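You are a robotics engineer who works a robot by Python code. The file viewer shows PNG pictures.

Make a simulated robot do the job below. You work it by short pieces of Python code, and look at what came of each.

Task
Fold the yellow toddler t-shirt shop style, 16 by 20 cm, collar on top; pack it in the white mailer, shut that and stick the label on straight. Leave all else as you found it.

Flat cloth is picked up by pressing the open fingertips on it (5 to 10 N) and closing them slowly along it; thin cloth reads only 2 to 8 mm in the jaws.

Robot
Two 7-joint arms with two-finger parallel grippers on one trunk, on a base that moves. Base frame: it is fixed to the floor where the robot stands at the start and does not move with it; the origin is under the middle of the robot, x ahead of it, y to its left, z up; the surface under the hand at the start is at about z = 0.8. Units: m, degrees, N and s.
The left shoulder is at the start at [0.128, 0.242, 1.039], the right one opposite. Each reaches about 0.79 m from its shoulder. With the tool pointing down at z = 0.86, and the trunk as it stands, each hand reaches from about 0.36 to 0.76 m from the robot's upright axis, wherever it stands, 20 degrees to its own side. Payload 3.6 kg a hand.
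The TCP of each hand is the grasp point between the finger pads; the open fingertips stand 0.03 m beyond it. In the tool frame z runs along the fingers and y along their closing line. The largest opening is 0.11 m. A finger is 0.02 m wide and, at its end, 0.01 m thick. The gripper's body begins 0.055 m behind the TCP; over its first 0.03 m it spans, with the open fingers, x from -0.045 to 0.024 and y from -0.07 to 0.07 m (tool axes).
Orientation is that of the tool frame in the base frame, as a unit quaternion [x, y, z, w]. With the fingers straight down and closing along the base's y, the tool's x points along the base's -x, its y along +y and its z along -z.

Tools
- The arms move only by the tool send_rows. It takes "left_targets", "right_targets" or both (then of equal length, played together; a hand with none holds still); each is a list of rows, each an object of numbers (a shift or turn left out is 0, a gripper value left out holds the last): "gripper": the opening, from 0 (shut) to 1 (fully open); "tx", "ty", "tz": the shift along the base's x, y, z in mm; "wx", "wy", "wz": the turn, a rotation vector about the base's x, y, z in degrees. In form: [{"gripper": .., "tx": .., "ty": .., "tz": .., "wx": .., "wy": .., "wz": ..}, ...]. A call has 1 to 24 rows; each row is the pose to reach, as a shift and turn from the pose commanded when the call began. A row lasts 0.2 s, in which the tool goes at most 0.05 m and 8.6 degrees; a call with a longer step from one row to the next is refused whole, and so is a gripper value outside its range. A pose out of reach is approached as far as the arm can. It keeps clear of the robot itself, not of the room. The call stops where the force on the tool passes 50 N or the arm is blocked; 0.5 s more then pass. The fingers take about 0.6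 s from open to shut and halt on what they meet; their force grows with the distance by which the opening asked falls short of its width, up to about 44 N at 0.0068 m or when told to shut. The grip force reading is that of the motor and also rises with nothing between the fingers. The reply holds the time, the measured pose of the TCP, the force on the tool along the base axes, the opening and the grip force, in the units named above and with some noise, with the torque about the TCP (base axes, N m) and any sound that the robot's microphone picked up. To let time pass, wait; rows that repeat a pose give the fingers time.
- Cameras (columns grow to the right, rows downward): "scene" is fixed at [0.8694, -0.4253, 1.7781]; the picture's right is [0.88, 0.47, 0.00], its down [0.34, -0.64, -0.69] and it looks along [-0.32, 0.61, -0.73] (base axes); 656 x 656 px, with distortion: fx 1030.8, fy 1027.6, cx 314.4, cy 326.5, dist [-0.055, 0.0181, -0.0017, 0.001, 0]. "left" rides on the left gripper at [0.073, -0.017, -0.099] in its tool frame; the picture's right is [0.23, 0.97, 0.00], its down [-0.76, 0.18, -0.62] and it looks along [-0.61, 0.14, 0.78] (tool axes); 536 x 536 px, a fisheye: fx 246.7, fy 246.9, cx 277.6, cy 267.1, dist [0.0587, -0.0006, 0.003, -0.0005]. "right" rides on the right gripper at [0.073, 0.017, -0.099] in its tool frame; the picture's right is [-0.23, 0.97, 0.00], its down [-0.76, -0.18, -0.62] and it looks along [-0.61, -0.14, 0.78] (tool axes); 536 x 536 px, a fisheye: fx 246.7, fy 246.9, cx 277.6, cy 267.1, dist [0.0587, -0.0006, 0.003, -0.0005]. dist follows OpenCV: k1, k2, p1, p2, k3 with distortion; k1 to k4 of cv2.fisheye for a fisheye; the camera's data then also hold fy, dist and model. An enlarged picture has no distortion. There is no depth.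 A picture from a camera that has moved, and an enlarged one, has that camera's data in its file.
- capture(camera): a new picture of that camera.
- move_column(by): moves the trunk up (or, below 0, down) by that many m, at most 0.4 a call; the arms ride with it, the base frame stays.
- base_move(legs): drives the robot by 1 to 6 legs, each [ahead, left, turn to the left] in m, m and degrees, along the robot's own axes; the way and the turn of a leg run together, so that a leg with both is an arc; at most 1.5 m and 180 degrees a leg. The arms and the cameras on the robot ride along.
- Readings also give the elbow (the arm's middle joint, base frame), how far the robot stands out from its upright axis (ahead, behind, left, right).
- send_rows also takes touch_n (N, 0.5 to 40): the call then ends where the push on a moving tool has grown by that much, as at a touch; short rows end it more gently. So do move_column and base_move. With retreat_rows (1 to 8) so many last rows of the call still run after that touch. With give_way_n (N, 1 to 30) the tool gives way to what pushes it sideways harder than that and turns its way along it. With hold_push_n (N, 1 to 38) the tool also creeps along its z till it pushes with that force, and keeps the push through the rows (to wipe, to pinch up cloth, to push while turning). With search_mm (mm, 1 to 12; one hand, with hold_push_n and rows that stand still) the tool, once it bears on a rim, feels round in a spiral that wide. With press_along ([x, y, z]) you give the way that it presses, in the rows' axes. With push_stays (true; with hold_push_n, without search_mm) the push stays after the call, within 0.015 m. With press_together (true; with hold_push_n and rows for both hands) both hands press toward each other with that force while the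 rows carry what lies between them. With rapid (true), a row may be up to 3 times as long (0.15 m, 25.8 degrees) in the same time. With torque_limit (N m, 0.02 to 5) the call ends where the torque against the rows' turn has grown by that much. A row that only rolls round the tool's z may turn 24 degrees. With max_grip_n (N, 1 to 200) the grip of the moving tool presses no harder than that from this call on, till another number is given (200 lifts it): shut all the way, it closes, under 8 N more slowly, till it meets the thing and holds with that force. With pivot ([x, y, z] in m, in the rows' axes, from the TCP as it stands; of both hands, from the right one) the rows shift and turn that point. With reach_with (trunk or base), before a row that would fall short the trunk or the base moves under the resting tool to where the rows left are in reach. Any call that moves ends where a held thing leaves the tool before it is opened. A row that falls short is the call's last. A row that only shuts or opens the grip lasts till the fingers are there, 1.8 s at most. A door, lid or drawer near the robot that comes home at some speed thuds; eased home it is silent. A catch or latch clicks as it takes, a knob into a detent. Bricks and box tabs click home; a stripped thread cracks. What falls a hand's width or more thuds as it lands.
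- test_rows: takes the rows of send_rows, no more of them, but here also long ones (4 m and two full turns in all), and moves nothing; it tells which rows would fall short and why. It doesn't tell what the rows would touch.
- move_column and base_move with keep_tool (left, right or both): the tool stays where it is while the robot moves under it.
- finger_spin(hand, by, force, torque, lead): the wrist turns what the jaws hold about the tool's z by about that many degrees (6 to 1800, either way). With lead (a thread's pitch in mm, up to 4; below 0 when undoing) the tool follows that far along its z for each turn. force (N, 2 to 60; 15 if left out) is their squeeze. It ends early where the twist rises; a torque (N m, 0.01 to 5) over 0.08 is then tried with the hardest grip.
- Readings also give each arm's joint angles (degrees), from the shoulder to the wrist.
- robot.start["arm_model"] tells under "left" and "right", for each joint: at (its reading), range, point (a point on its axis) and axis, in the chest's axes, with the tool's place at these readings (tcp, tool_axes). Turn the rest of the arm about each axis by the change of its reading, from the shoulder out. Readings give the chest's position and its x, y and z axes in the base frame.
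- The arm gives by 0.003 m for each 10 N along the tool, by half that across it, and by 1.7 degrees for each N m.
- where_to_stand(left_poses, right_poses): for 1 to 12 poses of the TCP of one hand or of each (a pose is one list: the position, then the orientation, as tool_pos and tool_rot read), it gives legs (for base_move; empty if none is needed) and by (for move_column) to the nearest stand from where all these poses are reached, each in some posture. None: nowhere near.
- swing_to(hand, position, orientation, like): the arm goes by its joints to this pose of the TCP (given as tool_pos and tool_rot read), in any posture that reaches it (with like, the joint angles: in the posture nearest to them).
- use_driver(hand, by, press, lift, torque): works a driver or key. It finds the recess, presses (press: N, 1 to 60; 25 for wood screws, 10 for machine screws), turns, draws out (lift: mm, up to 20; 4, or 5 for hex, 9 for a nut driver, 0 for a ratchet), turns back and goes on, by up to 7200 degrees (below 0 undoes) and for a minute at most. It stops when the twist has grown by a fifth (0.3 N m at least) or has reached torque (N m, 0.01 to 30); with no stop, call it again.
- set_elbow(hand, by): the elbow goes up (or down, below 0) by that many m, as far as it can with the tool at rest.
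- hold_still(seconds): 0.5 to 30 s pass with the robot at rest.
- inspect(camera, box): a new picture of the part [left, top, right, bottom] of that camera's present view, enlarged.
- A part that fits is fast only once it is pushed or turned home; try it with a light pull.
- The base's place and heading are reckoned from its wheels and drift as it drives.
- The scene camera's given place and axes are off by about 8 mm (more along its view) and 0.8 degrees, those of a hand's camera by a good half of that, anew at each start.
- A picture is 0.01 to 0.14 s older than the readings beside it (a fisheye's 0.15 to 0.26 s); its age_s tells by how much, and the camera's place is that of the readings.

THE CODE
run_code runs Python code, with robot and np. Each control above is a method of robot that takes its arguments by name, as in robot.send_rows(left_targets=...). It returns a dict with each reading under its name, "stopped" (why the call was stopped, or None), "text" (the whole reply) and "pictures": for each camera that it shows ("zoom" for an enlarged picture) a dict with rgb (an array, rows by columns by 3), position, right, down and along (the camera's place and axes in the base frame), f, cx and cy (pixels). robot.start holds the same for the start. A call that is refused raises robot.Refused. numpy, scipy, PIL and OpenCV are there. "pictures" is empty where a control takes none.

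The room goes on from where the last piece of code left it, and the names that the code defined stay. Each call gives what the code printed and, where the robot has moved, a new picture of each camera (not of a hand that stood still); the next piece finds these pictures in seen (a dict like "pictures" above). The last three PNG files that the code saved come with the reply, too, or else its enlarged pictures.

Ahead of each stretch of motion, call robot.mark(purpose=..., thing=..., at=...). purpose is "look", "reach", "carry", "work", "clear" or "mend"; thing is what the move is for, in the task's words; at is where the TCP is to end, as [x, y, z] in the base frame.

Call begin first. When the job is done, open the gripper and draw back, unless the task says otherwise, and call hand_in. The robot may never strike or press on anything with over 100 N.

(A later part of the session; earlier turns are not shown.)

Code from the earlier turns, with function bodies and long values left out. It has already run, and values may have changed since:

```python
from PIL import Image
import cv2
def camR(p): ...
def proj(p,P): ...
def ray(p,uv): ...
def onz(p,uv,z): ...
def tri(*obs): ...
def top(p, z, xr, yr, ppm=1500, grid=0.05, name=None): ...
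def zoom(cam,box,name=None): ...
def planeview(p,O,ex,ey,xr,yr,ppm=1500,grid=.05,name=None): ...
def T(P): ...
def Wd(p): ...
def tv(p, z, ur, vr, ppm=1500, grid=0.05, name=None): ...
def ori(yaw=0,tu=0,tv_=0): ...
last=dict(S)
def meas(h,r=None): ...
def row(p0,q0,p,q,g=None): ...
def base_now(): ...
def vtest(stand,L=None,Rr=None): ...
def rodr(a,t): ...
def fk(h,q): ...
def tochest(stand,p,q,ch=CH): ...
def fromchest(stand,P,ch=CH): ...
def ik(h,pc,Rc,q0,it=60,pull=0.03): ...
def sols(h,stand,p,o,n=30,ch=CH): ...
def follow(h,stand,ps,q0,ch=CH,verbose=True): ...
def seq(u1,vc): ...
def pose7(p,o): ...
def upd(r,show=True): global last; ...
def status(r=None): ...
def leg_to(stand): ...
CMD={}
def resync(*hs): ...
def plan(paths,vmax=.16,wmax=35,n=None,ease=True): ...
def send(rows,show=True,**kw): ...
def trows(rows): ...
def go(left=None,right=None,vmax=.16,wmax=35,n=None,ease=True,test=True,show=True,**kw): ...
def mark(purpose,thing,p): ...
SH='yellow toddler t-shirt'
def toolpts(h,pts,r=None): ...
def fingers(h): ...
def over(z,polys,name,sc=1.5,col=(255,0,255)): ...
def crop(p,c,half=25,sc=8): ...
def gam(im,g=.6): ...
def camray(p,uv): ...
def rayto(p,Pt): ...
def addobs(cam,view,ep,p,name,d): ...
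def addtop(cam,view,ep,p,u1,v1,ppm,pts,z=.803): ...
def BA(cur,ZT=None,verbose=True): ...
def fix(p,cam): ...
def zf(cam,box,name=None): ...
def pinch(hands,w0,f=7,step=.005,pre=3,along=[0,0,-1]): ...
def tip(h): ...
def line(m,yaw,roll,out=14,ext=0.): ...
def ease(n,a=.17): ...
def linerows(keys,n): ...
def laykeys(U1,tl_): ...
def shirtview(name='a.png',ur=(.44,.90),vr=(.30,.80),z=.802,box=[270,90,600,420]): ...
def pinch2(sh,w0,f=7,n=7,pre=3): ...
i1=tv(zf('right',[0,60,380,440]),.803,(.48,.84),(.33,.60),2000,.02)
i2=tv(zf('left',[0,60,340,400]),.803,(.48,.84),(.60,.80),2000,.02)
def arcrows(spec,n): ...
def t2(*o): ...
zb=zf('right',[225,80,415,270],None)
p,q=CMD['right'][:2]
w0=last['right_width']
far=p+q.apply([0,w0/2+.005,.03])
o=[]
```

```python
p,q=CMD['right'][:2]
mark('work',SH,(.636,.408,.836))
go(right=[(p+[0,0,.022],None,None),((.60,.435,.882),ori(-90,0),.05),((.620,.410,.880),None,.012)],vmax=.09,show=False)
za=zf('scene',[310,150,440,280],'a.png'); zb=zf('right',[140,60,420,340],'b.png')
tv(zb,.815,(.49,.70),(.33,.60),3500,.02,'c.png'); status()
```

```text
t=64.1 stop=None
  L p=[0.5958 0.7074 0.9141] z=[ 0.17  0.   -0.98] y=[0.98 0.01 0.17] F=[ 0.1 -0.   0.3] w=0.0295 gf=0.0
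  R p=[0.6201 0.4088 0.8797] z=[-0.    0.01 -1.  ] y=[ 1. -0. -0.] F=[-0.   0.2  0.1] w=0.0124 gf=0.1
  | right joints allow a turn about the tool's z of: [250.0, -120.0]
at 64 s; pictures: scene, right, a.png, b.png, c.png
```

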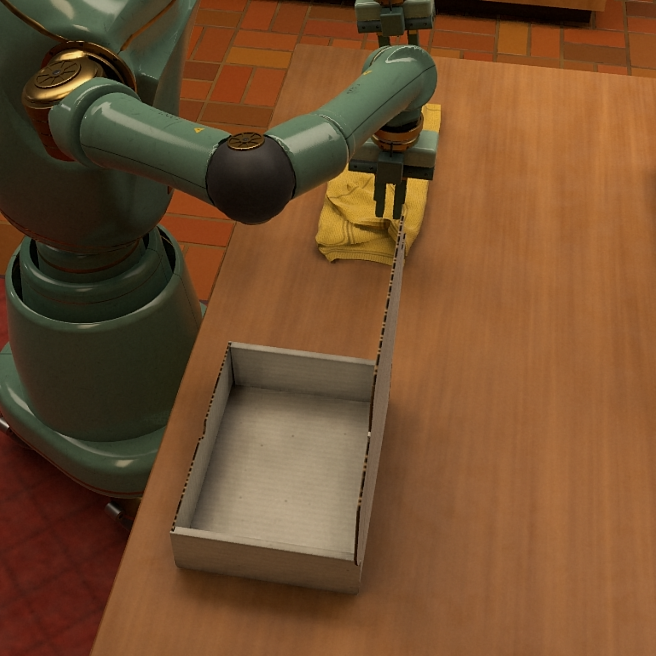

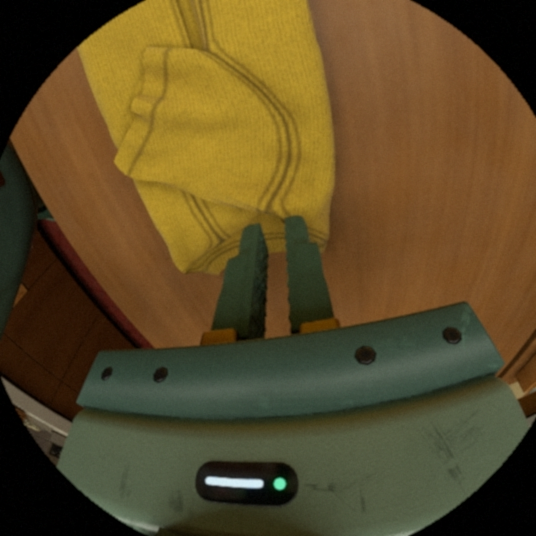

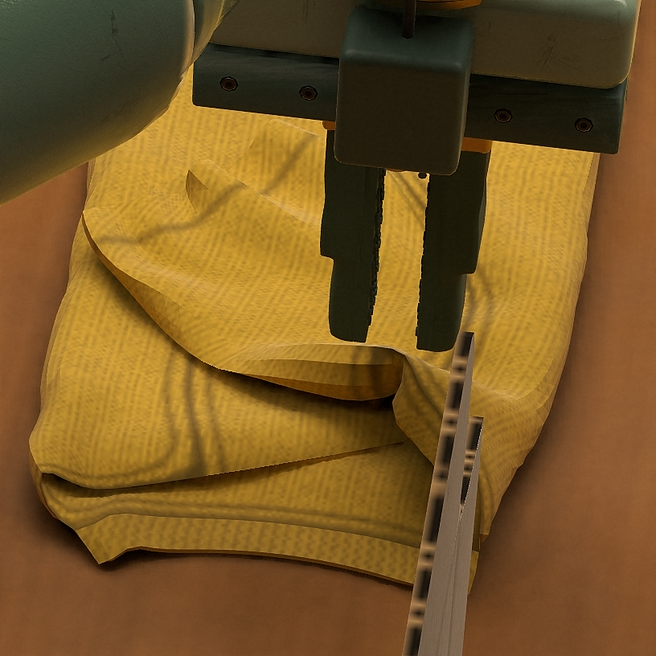

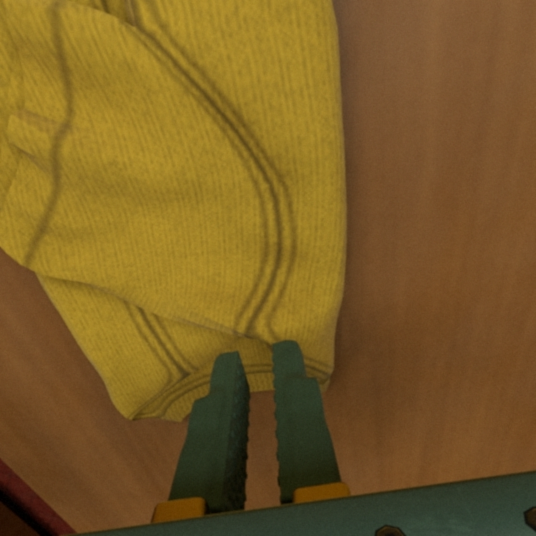

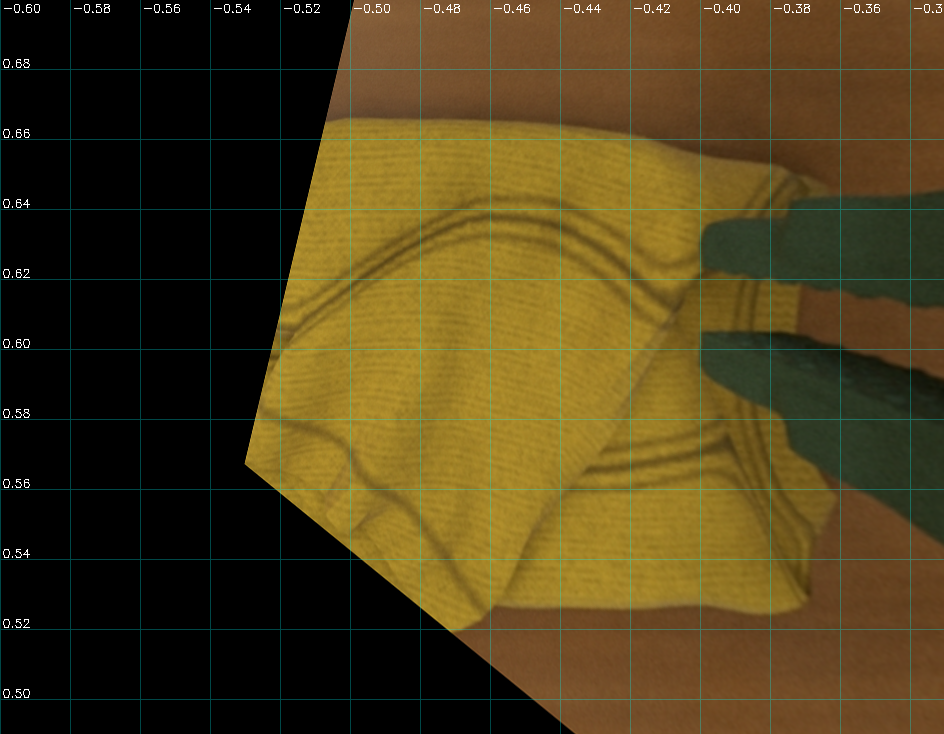

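```python
mark('work',SH,(.644,.400,.834))
go(right=[((.622,.426,.868),None,.006),((.626,.428,.855),None),((.634,.415,.843),None)],vmax=.06,show=False)
r=go(right=[((.644,.402,.836),None),((.647,.399,.827),None)],n=7,ease=False,touch_n=3)
za=zf('scene',[310,150,440,280],'a.png')
```

```text
t=67.9 stop=stopped in row 7 (right hand): the force on the tool changed by as much as was asked; the commanded pose now lies on the row's line, as far along as the tool got
  L p=[0.5957 0.7075 0.9141] z=[ 0.17  0.   -0.98] y=[0.98 0.01 0.17] F=[-0.  -0.1  0.2] w=0.0295 gf=0.0
  R p=[0.6445 0.4006 0.835 ] z=[-0.  0. -1.] y=[ 1. -0. -0.] F=[-0.1  0.1  1.7] w=0.0060 gf=0.0
  | right joints allow a turn about the tool's z of: [250.0, -120.0]
  | stopped in row 7 (right hand): the force on the tool changed by as much as was asked; the commanded pose now lies on the row's line, as far along as the tool got
at 68 s; pictures: scene, right, a.png
```

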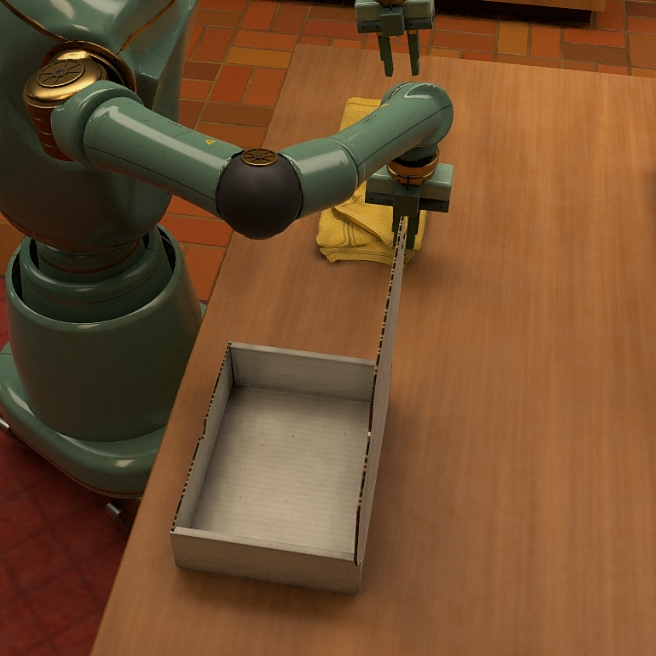

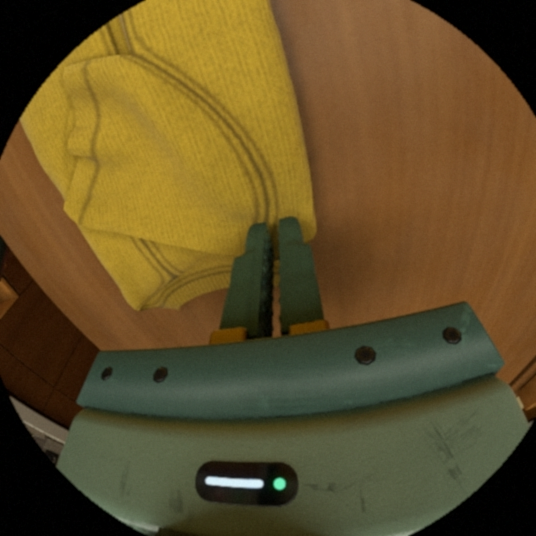

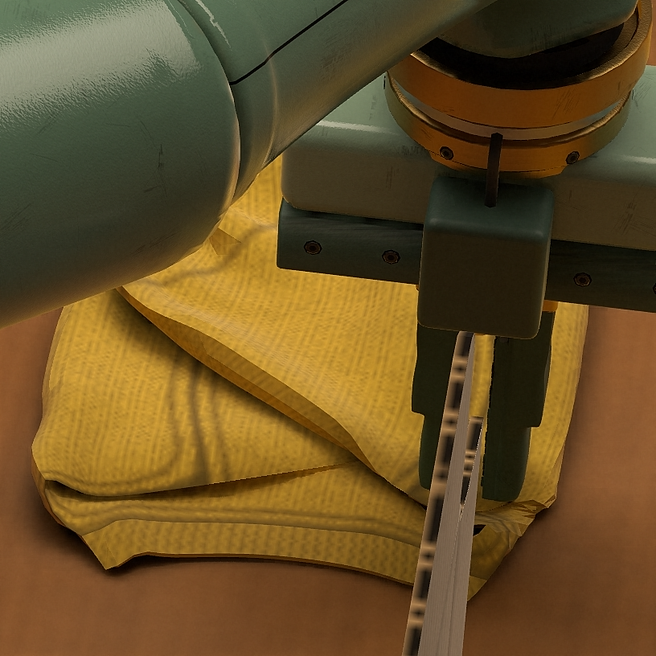

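```python
def tipose(t,q,g=None): return (np.array(t,float)-q.apply([0,0,.03]),q,g)
def hemfold(far,near,yf,yn,tuf,tun,te,uf=.650,un=.530):
    P={far:[],near:[]}
    for h,u,yw,tu in((far,uf,yf,tuf),(near,un,yn,tun)):
        P[h].append(tipose((u,.727,.86),ori(yw,tu))); P[h].append(tipose((u,.727,.80),ori(yw,tu)))
        for s in np.linspace(0,1,7)[1:]:
            th=np.pi*s; P[h].append(tipose((u,.558+.155*np.cos(th),.80+.13*np.sin(th)+.02*s),ori(yw,tu,te*s**1.5)))
    return P
def qtest(P):
    return robot.test_rows(**{h+'_targets':[row(CMD[h][0],CMD[h][1],x[0],x[1]) for x in w] for h,w in P.items()})['text']
for args in[('right','left',-179,0,0,15,25),('right','left',-179,0,5,20,20),('right','left',0,0,-8,20,20),('left','right',-179,0,0,15,5),('left','right',-179,0,5,20,10)]:
    P=hemfold(*args)
    for h in P: P[h].insert(0,(CMD[h][0]+[0,0,.06],CMD[h][1]))
    print(args,qtest(P))
```

```text
('right', 'left', -179, 0, 0, 15, 25) left hand would fall short: row 8, 9 (row 8: joint 2 at its end (1 is at the shoulder); short by 0.009 m and 1.0 degrees; no clear posture reaches the last pose from here; it does with the base 0.0 m ahead and -0.1 to the left; it does with the tool turned by [-28.0, -7.0, -8.0] degrees about the base axes; with reach_with the robot looks for a place from which the rows are in reach)
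right hand would fall short: row 2, 3 (row 2: joint 2 at its end (1 is at the shoulder); short by 0.008 m and 2.0 degrees; another posture of the arm reaches the last pose; with reach_with the robot looks for a place from which the rows are in reach)
('right', 'left', -179, 0, 5, 20, 20) left hand would fall short: row 9 (row 9: joint 2 at its end (1 is at the shoulder); short by 0.061 m and 5.0 degrees; no clear posture reaches the last pose from here; it does with the base -0.071 m ahead and -0.071 to the left; it does with the tool turned by [-14.0, -3.0, -5.0] degrees about the base axes; with reach_with the robot looks for a place from which the rows are in reach)
('right', 'left', 0, 0, -8, 20, 20) left hand would fall short: row 9 (row 9: joint 2 at its end (1 is at the shoulder); short by 0.061 m and 5.0 degrees; no clear posture reaches the last pose from here; it does with the base -0.071 m ahead and -0.071 to the left; it does with the tool turned by [-14.0, -3.0, -5.0] degrees about the base axes; with reach_with the robot looks for a place from which the rows are in reach)
right hand would fall short: row 2, 3, 4 (row 2: joint 2 at its end (1 is at the shoulder); short by 0.027 m and 8.0 degrees; another posture of the arm reaches the last pose; with reach_with the robot looks for a place from which the rows are in reach)
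('left', 'right', -179, 0, 0, 15, 5) left hand would fall short: row 9 (row 9: joint 2 at its end (1 is at the shoulder); short by 0.053 m and 2.0 degrees; the last pose is in reach with the trunk moved by -0.15 m; with reach_with the robot looks for a place from which the rows are in reach)
('left', 'right', -179, 0, 5, 20, 10) left hand would fall short: row 9 (row 9: joint 2 at its end (1 is at the shoulder); short by 0.066 m and 2.0 degrees; no clear posture reaches the last pose from here; it does with the base 0.071 m ahead and -0.071 to the left; with reach_with the robot looks for a place from which the rows are in reach)
right hand would fall short: row 9 (row 9: joint 4 at its end (1 is at the shoulder); short by 0.055 m and 2.0 degrees; the last pose is in reach with the trunk moved by 0.05 m; with reach_with the robot looks for a place from which the rows are in reach)
at 68 s; pictures: scene
```

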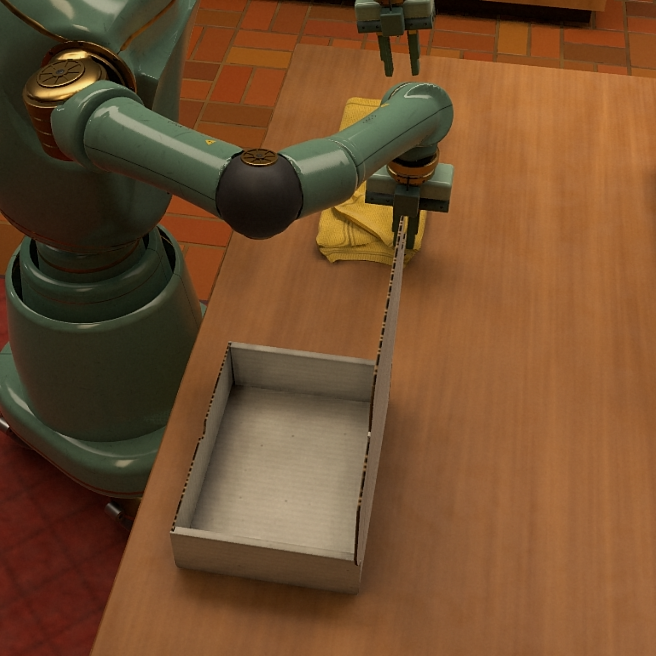

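```python
def hf(yf,tuf,tun,te,ve=.50):
    P={'left':[],'right':[]}
    for h,u,yw,tu in(('left',.649,yf,tuf),('right',.532,0,tun)):
        P[h].append((CMD[h][0]+[0,0,.05],CMD[h][1]))
        for v,z,t in[(.727,.85,0),(.727,.80,0),(.713,.98,0),(.66,.95,te*.3),(.58,.92,te*.6),(ve,.825,te),(ve-.04,.83,te),(ve-.04,.88,te*.5)]:
            P[h].append(tipose((u,v,z),ori(yw,tu,t)))
    return P
for a in[(-179,0,10,15),(-179,0,10,25),(-179,3,12,20),(-179,0,7,10)]: print(a,qtest(hf(*a)))
```

```text
(-179, 0, 10, 15) every row is in reach
(-179, 0, 10, 25) left hand would fall short: row 8, 9 (row 8: joint 2 at its end (1 is at the shoulder); short by 0.037 m and 0.0 degrees; the last pose is in reach with the trunk moved by -0.15 m; with reach_with the robot looks for a place from which the rows are in reach)
(-179, 3, 12, 20) left hand would fall short: row 8 (row 8: joint 2 at its end (1 is at the shoulder); short by 0.013 m and 0.0 degrees; the last pose is in reach with the trunk moved by -0.15 m; with reach_with the robot looks for a place from which the rows are in reach)
(-179, 0, 7, 10) every row is in reach
at 68 s; pictures: scene
```

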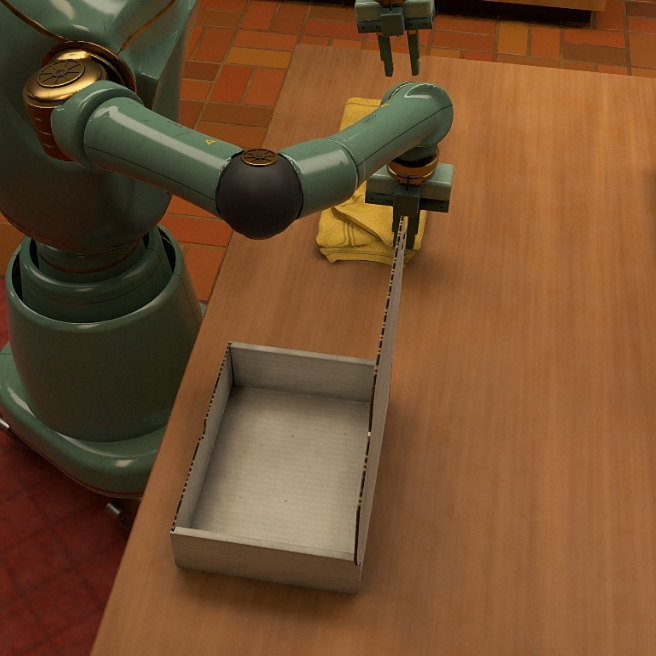

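```python
p,q=CMD['right'][:2]; pl,ql=CMD['left'][:2]
mark('reach',SH,tipose((.532,.727,.835),ori(0,9))[0])
go(right=[(p+[0,0,.035],None,.01),((.585,.50,.905),ori(-55,3),.03),tipose((.535,.66,.865),ori(-10,8),.032),tipose((.532,.727,.835),ori(0,9),.032)],
   left=[(pl+[.01,.003,0],ori(-100,8),.03),((.64,.72,.91),ori(-140,2),.032),((.649,.727,.89),ori(-175,0),.032),tipose((.649,.727,.835),ori(-179,0),.032)],vmax=.18,wmax=45)
i1=tv(zf('right',[100,80,420,400]),.803,(.48,.70),(.62,.80),2600,.02)
i2=tv(zf('left',[120,60,440,380]),.803,(.48,.70),(.62,.80),2600,.02)
Image.fromarray(np.hstack([i2,i1])).save('b.png')
shirtview(ur=(.46,.74));
```

```text
Traceback (most recent call last):
  File "code42", line 3, in <module>
    go(right=[(p+[0,0,.035],None,.01),((.585,.50,.905),ori(-55,3),.03),tipose((.535,.66,.865),ori(-10,8),.032),tipose((.532,.727,.835),ori(0,9),.032)],
    ~~^^^^^^^^^^^^^^^^^^^^^^^^^^^^^^^^^^^^^^^^^^^^^^^^^^^^^^^^^^^^^^^^^^^^^^^^^^^^^^^^^^^^^^^^^^^^^^^^^^^^^^^^^^^^^^^^^^^^^^^^^^^^^^^^^^^^^^^^^^^^^^^^^
  File "code15", line 57, in go
    return send(rows,show,**kw)
  File "code15", line 38, in send
    r=upd(robot.send_rows(**a,**kw),False)
          ~~~~~~~~~~~~~~~^^^^^^^^^^
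Refused: row 4 steps farther than a row can; nothing moved
at 68 s; pictures: scene
```

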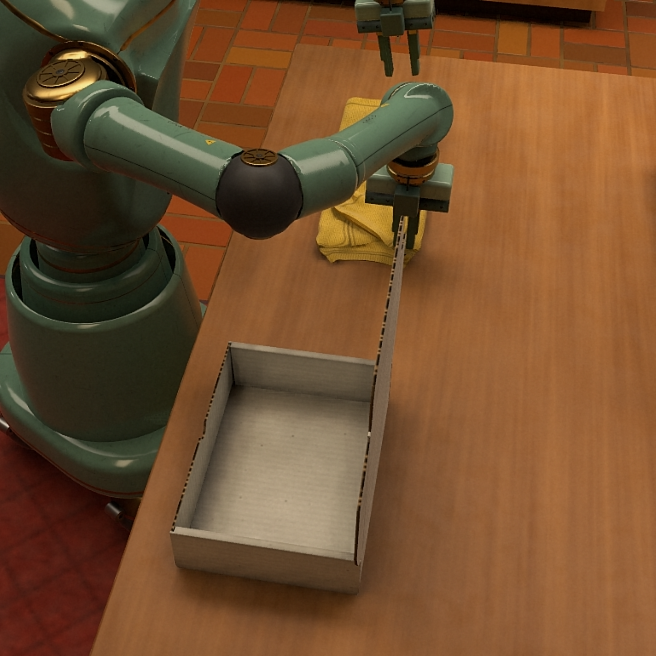

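```python
_plan=plan
def plan(paths,vmax=.16,wmax=35,n=None,ease=True):
    while True:
        o=_plan(paths,vmax,wmax,n,ease); ok=True
        for h,R_ in o.items():
            S_=[CMD[h]]+R_
            for a,b in zip(S_,S_[1:]):
                if np.linalg.norm(a[0]-b[0])>.048 or np.degrees((a[1]*b[1].inv()).magnitude())>8.3: ok=False
        if ok: return o
        n=len(R_)+1
go(right=[(p+[0,0,.035],None,.01),((.585,.50,.905),ori(-55,3),.03),tipose((.535,.66,.865),ori(-10,8),.032),tipose((.532,.727,.835),ori(0,9),.032)],
   left=[(pl+[.01,.003,0],ori(-100,8),.03),((.64,.72,.91),ori(-140,2),.032),((.649,.727,.89),ori(-175,0),.032),tipose((.649,.727,.835),ori(-179,0),.032)],vmax=.18,wmax=38)
i1=tv(zf('right',[100,80,420,400]),.803,(.48,.70),(.62,.80),2600,.02)
i2=tv(zf('left',[120,60,440,380]),.803,(.48,.70),(.62,.80),2600,.02)
Image.fromarray(np.hstack([i2,i1])).save('b.png')
shirtview(ur=(.46,.74));
```

```text
t=72.1 stop=None
  L p=[0.6493 0.7275 0.8606] z=[-0.  0. -1.] y=[ 0.03 -1.   -0.  ] F=[ 0.  -0.3  0. ] w=0.0325 gf=0.2
  R p=[0.5285 0.7266 0.8639] z=[ 0.15 -0.   -0.99] y=[ 0.  1. -0.] F=[ 0.1 -0.3  0.2] w=0.0330 gf=0.0
  | left joints allow a turn about the tool's z of: [120.0, -290.0]
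  | right joints allow a turn about the tool's z of: [300.0, -60.0]
at 72 s; pictures: scene, right, left, b.png, a.png
```

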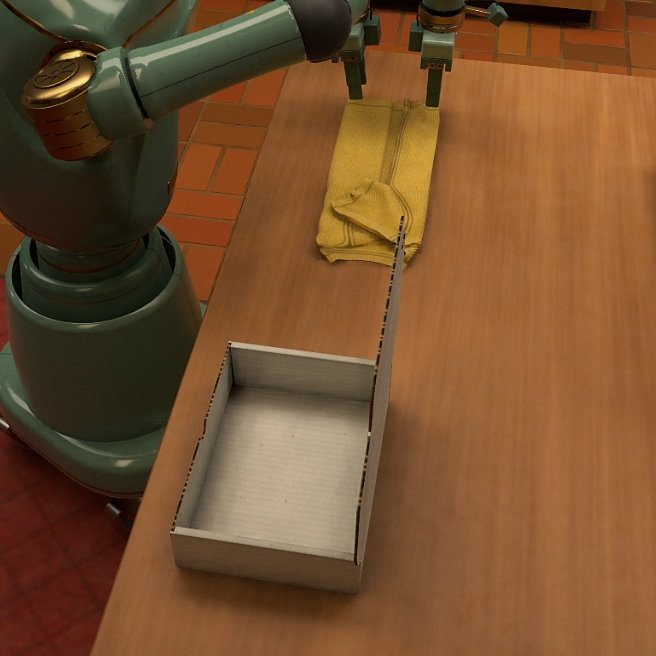

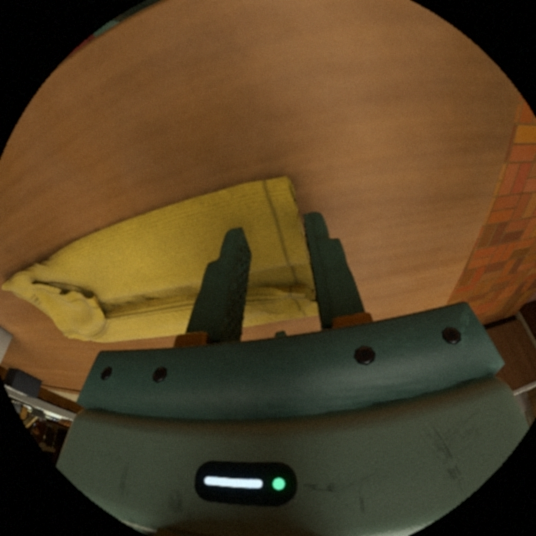

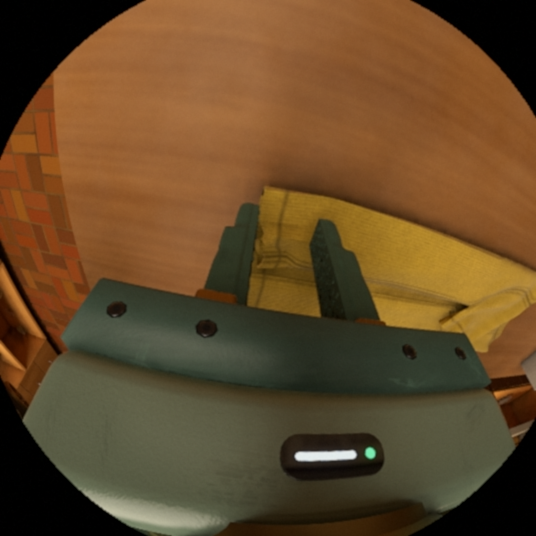

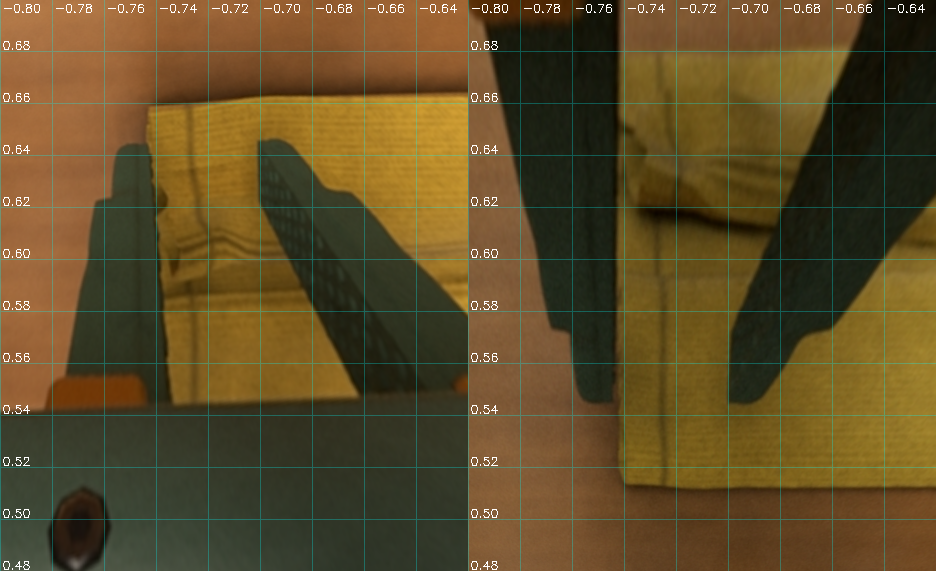

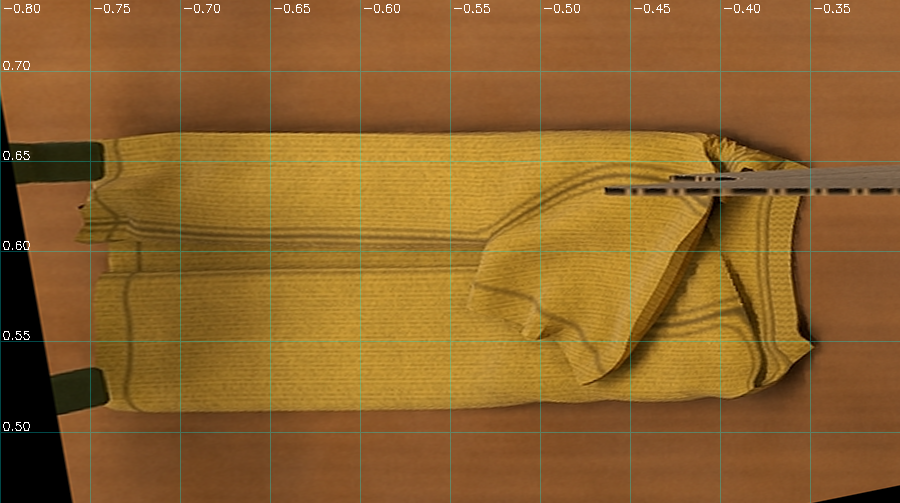

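```python
mark('reach',SH,tipose((.531,.715,.803),ori(0,9))[0])
go(left=[tipose((.647,.715,.804),ori(-179.9,0),.036)],right=[tipose((.531,.715,.805),ori(0,9),.036)],vmax=.05,show=False)
mark('work',SH,tipose((.531,.715,.80),ori(0,9))[0])
r=pinch2({'left':(0,0,0),'right':(0,0,0)},.036,f=9,n=9,pre=4)
shirtview(ur=(.46,.74)); zoom('left',[190,130,390,330],'b.png'); zoom('right',[180,140,380,340],'c.png');
```

```text
t=82.1 stop=None
  L p=[0.6467 0.7146 0.83  ] z=[ 0. -0. -1.] y=[ 0.01 -1.    0.  ] F=[ 0.8 -1.5  8.7] w=0.0065 gf=23.0
  R p=[0.5257 0.7149 0.8337] z=[ 0.16  0.01 -0.99] y=[-0.    1.    0.01] F=[ 0.2 -0.4 10.3] w=0.0029 gf=44.0
  | left joints allow a turn about the tool's z of: [120.0, -280.0]
  | right joints allow a turn about the tool's z of: [300.0, -70.0]
at 82 s; pictures: scene, right, left, a.png, b.png, c.png
```

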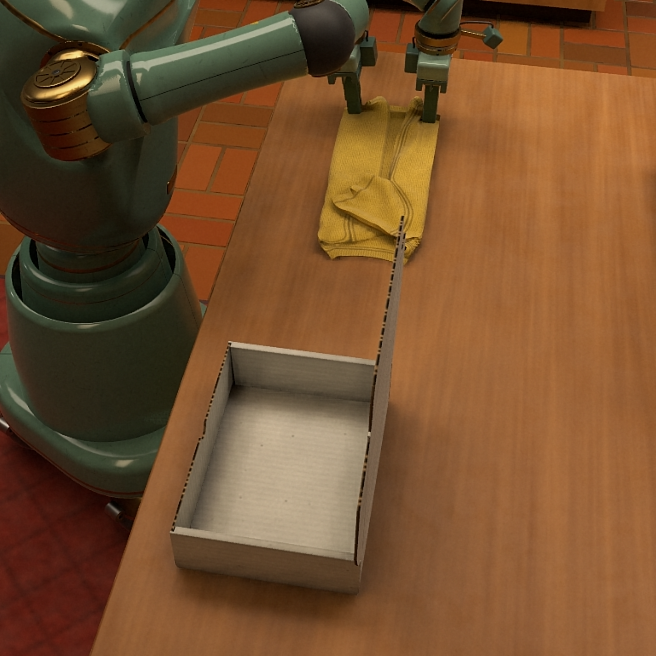

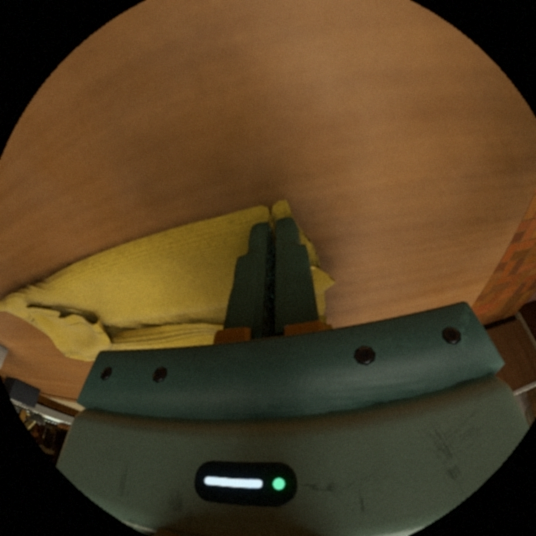

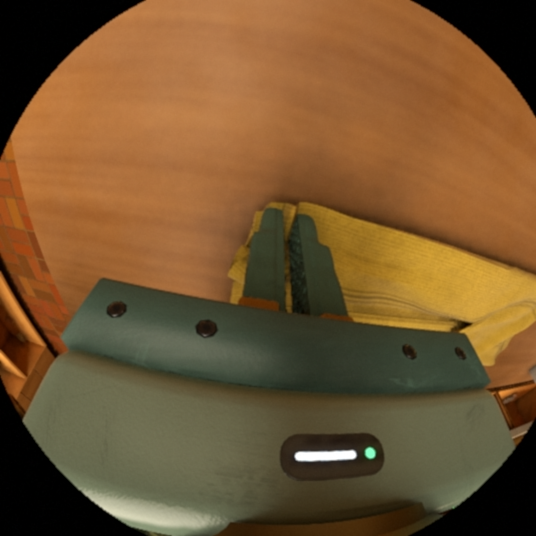

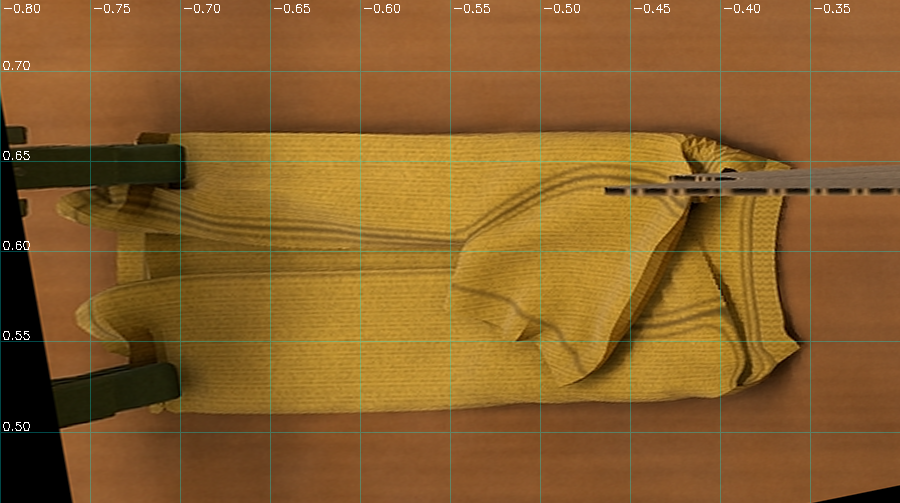

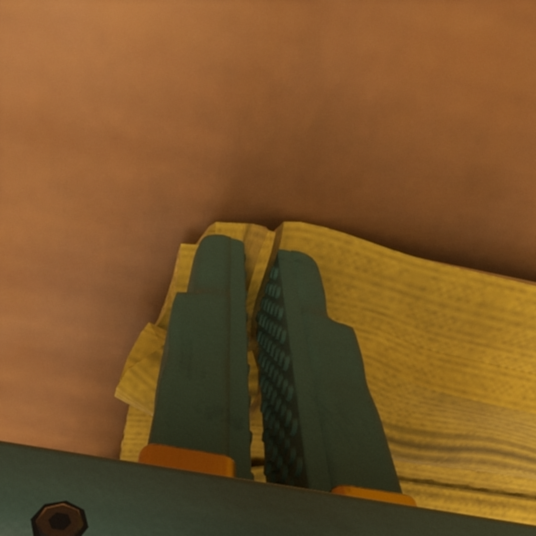

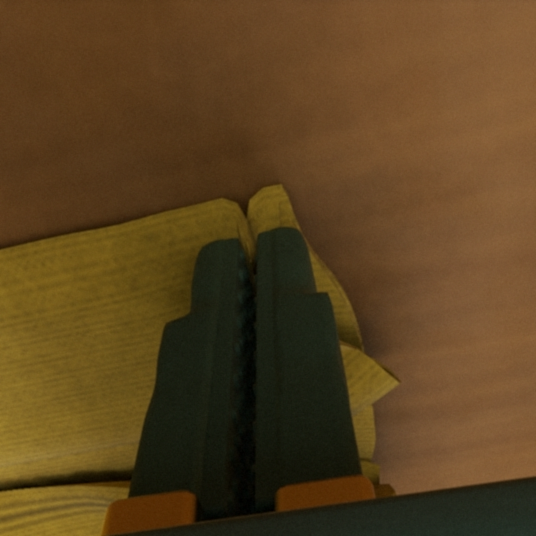

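```python
pl,ql=CMD['left'][:2]; pr,qr=CMD['right'][:2]
mark('work',SH,pr+[0,0,.18])
go(left=[(pl+[0,0,.004],None,0.),(pl+[0,0,.18],None,0.)],right=[(pr+[0,0,.003],None,0.),(pr+[0,0,.177],None,0.)],vmax=.09)
shirtview(ur=(.46,.74)); zoom('scene',[290,0,490,280],'b.png');
```

```text
t=85.3 stop=None
  L p=[0.6467 0.7151 1.0062] z=[ 0. -0. -1.] y=[ 0.01 -1.    0.  ] F=[ 0.  -0.2 -0.2] w=0.0050 gf=44.1
  R p=[0.5272 0.7146 1.0068] z=[ 0.15  0.   -0.99] y=[-0.  1.  0.] F=[0.2 0.2 0.1] w=0.0029 gf=44.1
  | left joints allow a turn about the tool's z of: [120.0, -280.0]
  | right joints allow a turn about the tool's z of: [320.0, -50.0]
at 86 s; pictures: scene, right, left, a.png, b.png
```

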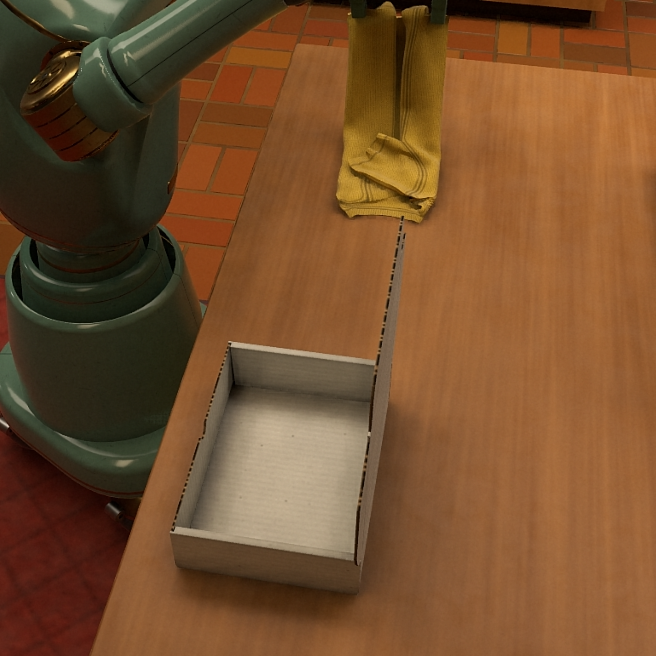

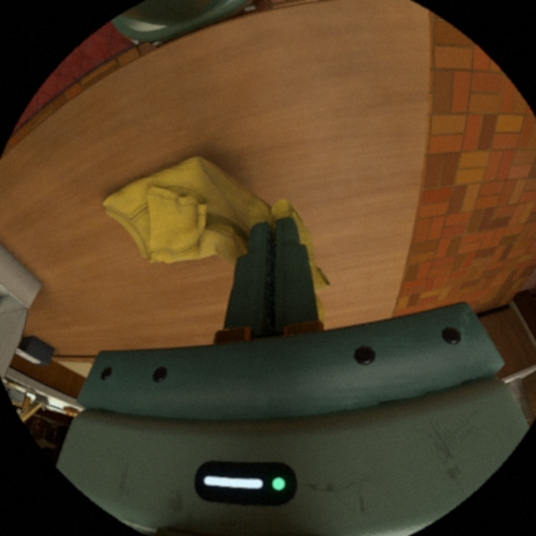

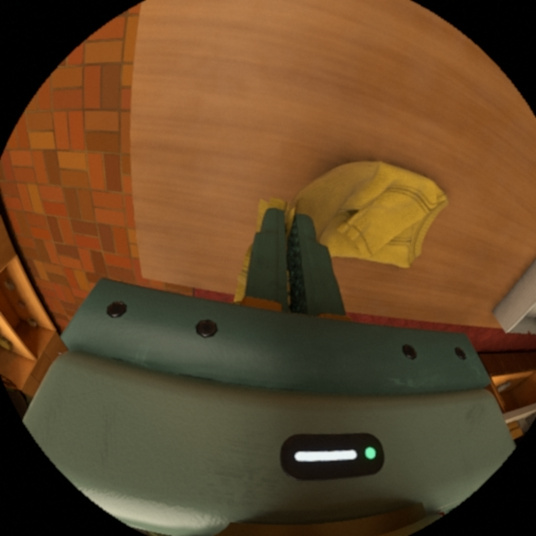

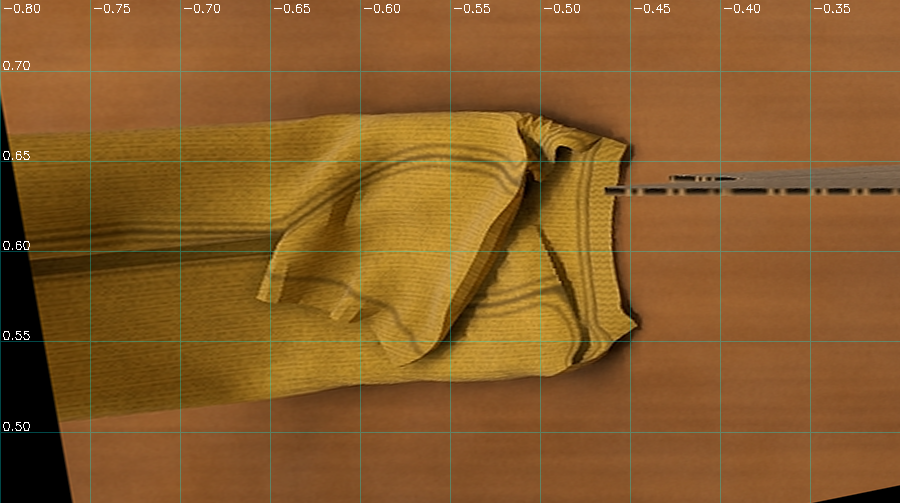

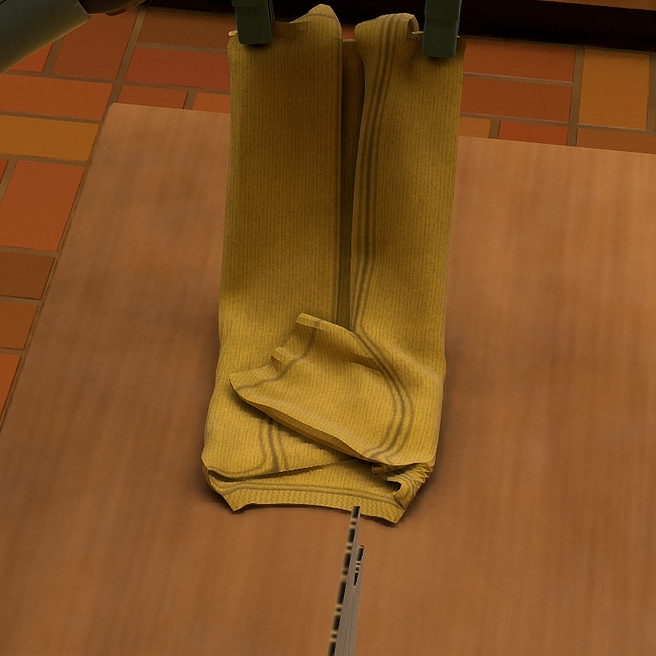

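```python
K=[(.004,.665,.955,3),(.010,.58,.903,9),(.014,.532,.855,13),(.015,.517,.828,14)]
Lw=[tipose((.647+du,v+.003*i/3,z),ori(-179.9,0,t)) for i,(du,v,z,t) in enumerate(K)]
Rw=[tipose((.531+du,v-.003*i/3,z),ori(0,9,t)) for i,(du,v,z,t) in enumerate(K)]
mark('work',SH,Rw[-1][0])
go(left=Lw,right=Rw,vmax=.10)
shirtview(ur=(.46,.74)); zoom('scene',[300,90,480,270],'b.png');
```

```text
t=89.8 stop=None
  L p=[0.662  0.5132 0.853 ] z=[-0.    0.25 -0.97] y=[-0.   -0.97 -0.25] F=[-0.1  0.1  0.6] w=0.0048 gf=44.6
  R p=[0.5421 0.5059 0.8526] z=[ 0.15  0.23 -0.96] y=[-0.02  0.97  0.23] F=[ 0.  -0.5  1.1] w=0.0029 gf=44.0
  | left joints allow a turn about the tool's z of: [120.0, -270.0]
  | right joints allow a turn about the tool's z of: [310.0, -70.0]
at 90 s; pictures: scene, right, left, a.png, b.png
```

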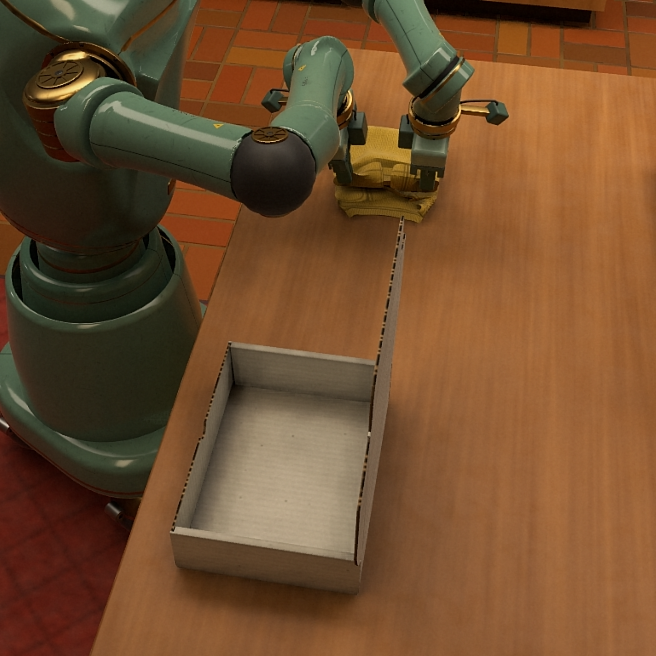

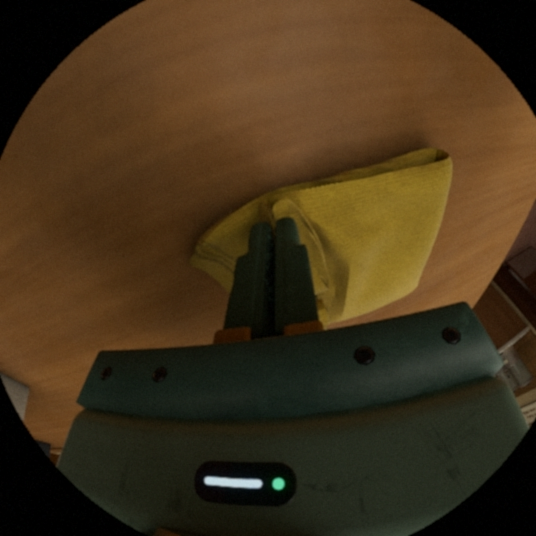

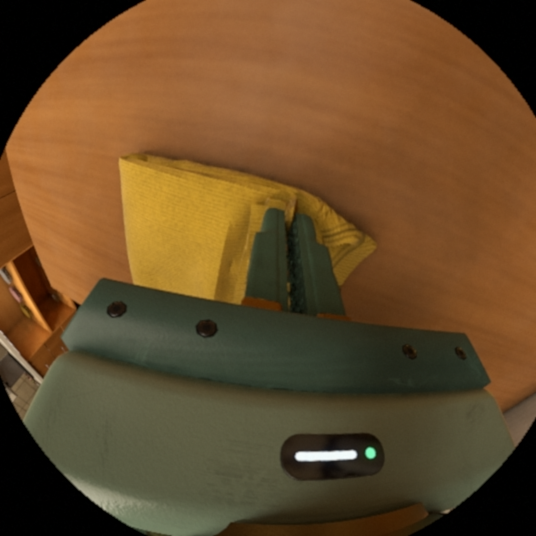

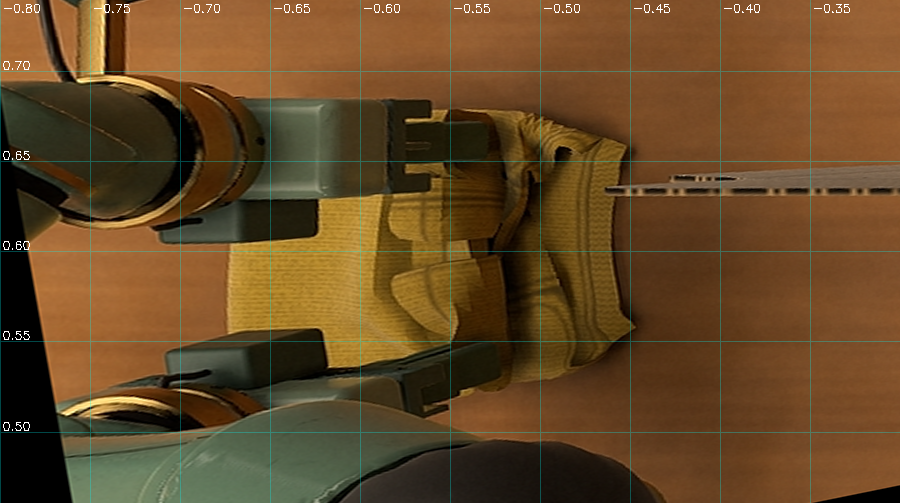

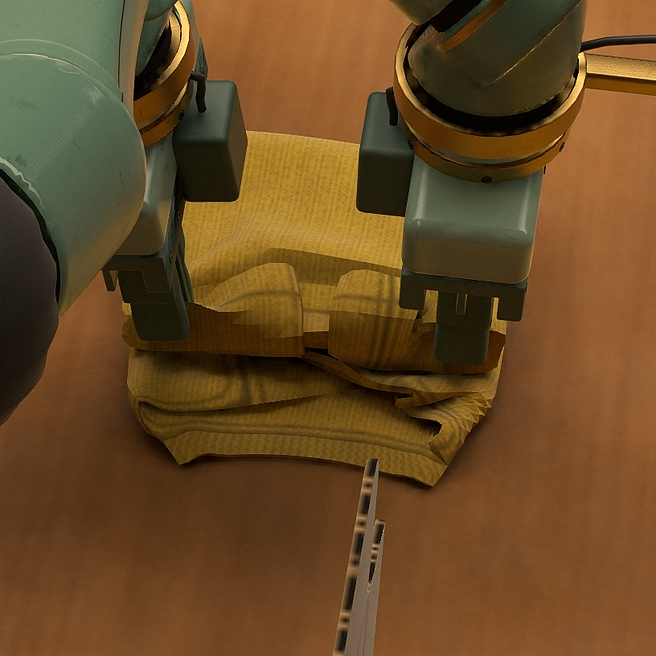

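```python
def rel(u,v0,yw,tu):
    return [tipose((u,v0-.014,.826),ori(yw,tu,6),.032),tipose((u,v0-.035,.823),ori(yw,tu,2),.034),tipose((u,v0-.060,.822),ori(yw,tu,0),.034),tipose((u,v0-.066,.87),ori(yw,tu,0),.034)]
Lw=rel(.662,.52,-179.9,0); Rw=rel(.546,.514,0,9)
mark('clear',SH,Rw[-1][0])
go(left=Lw,right=Rw,vmax=.05)
shirtview(ur=(.46,.74)); zoom('scene',[300,90,480,270],'b.png');
```

```text
t=92.8 stop=None
  L p=[0.6628 0.4542 0.8956] z=[-0.01  0.01 -1.  ] y=[ 0.   -1.   -0.01] F=[ 0.  -0.3  0.2] w=0.0329 gf=0.1
  R p=[0.5421 0.4475 0.8964] z=[ 0.16 -0.01 -0.99] y=[ 0.    1.   -0.01] F=[ 0.1  0.1 -0.1] w=0.0329 gf=0.1
  | left joints allow a turn about the tool's z of: [120.0, -270.0]
  | right joints allow a turn about the tool's z of: [320.0, -60.0]
at 93 s; pictures: scene, right, left, a.png, b.png
```

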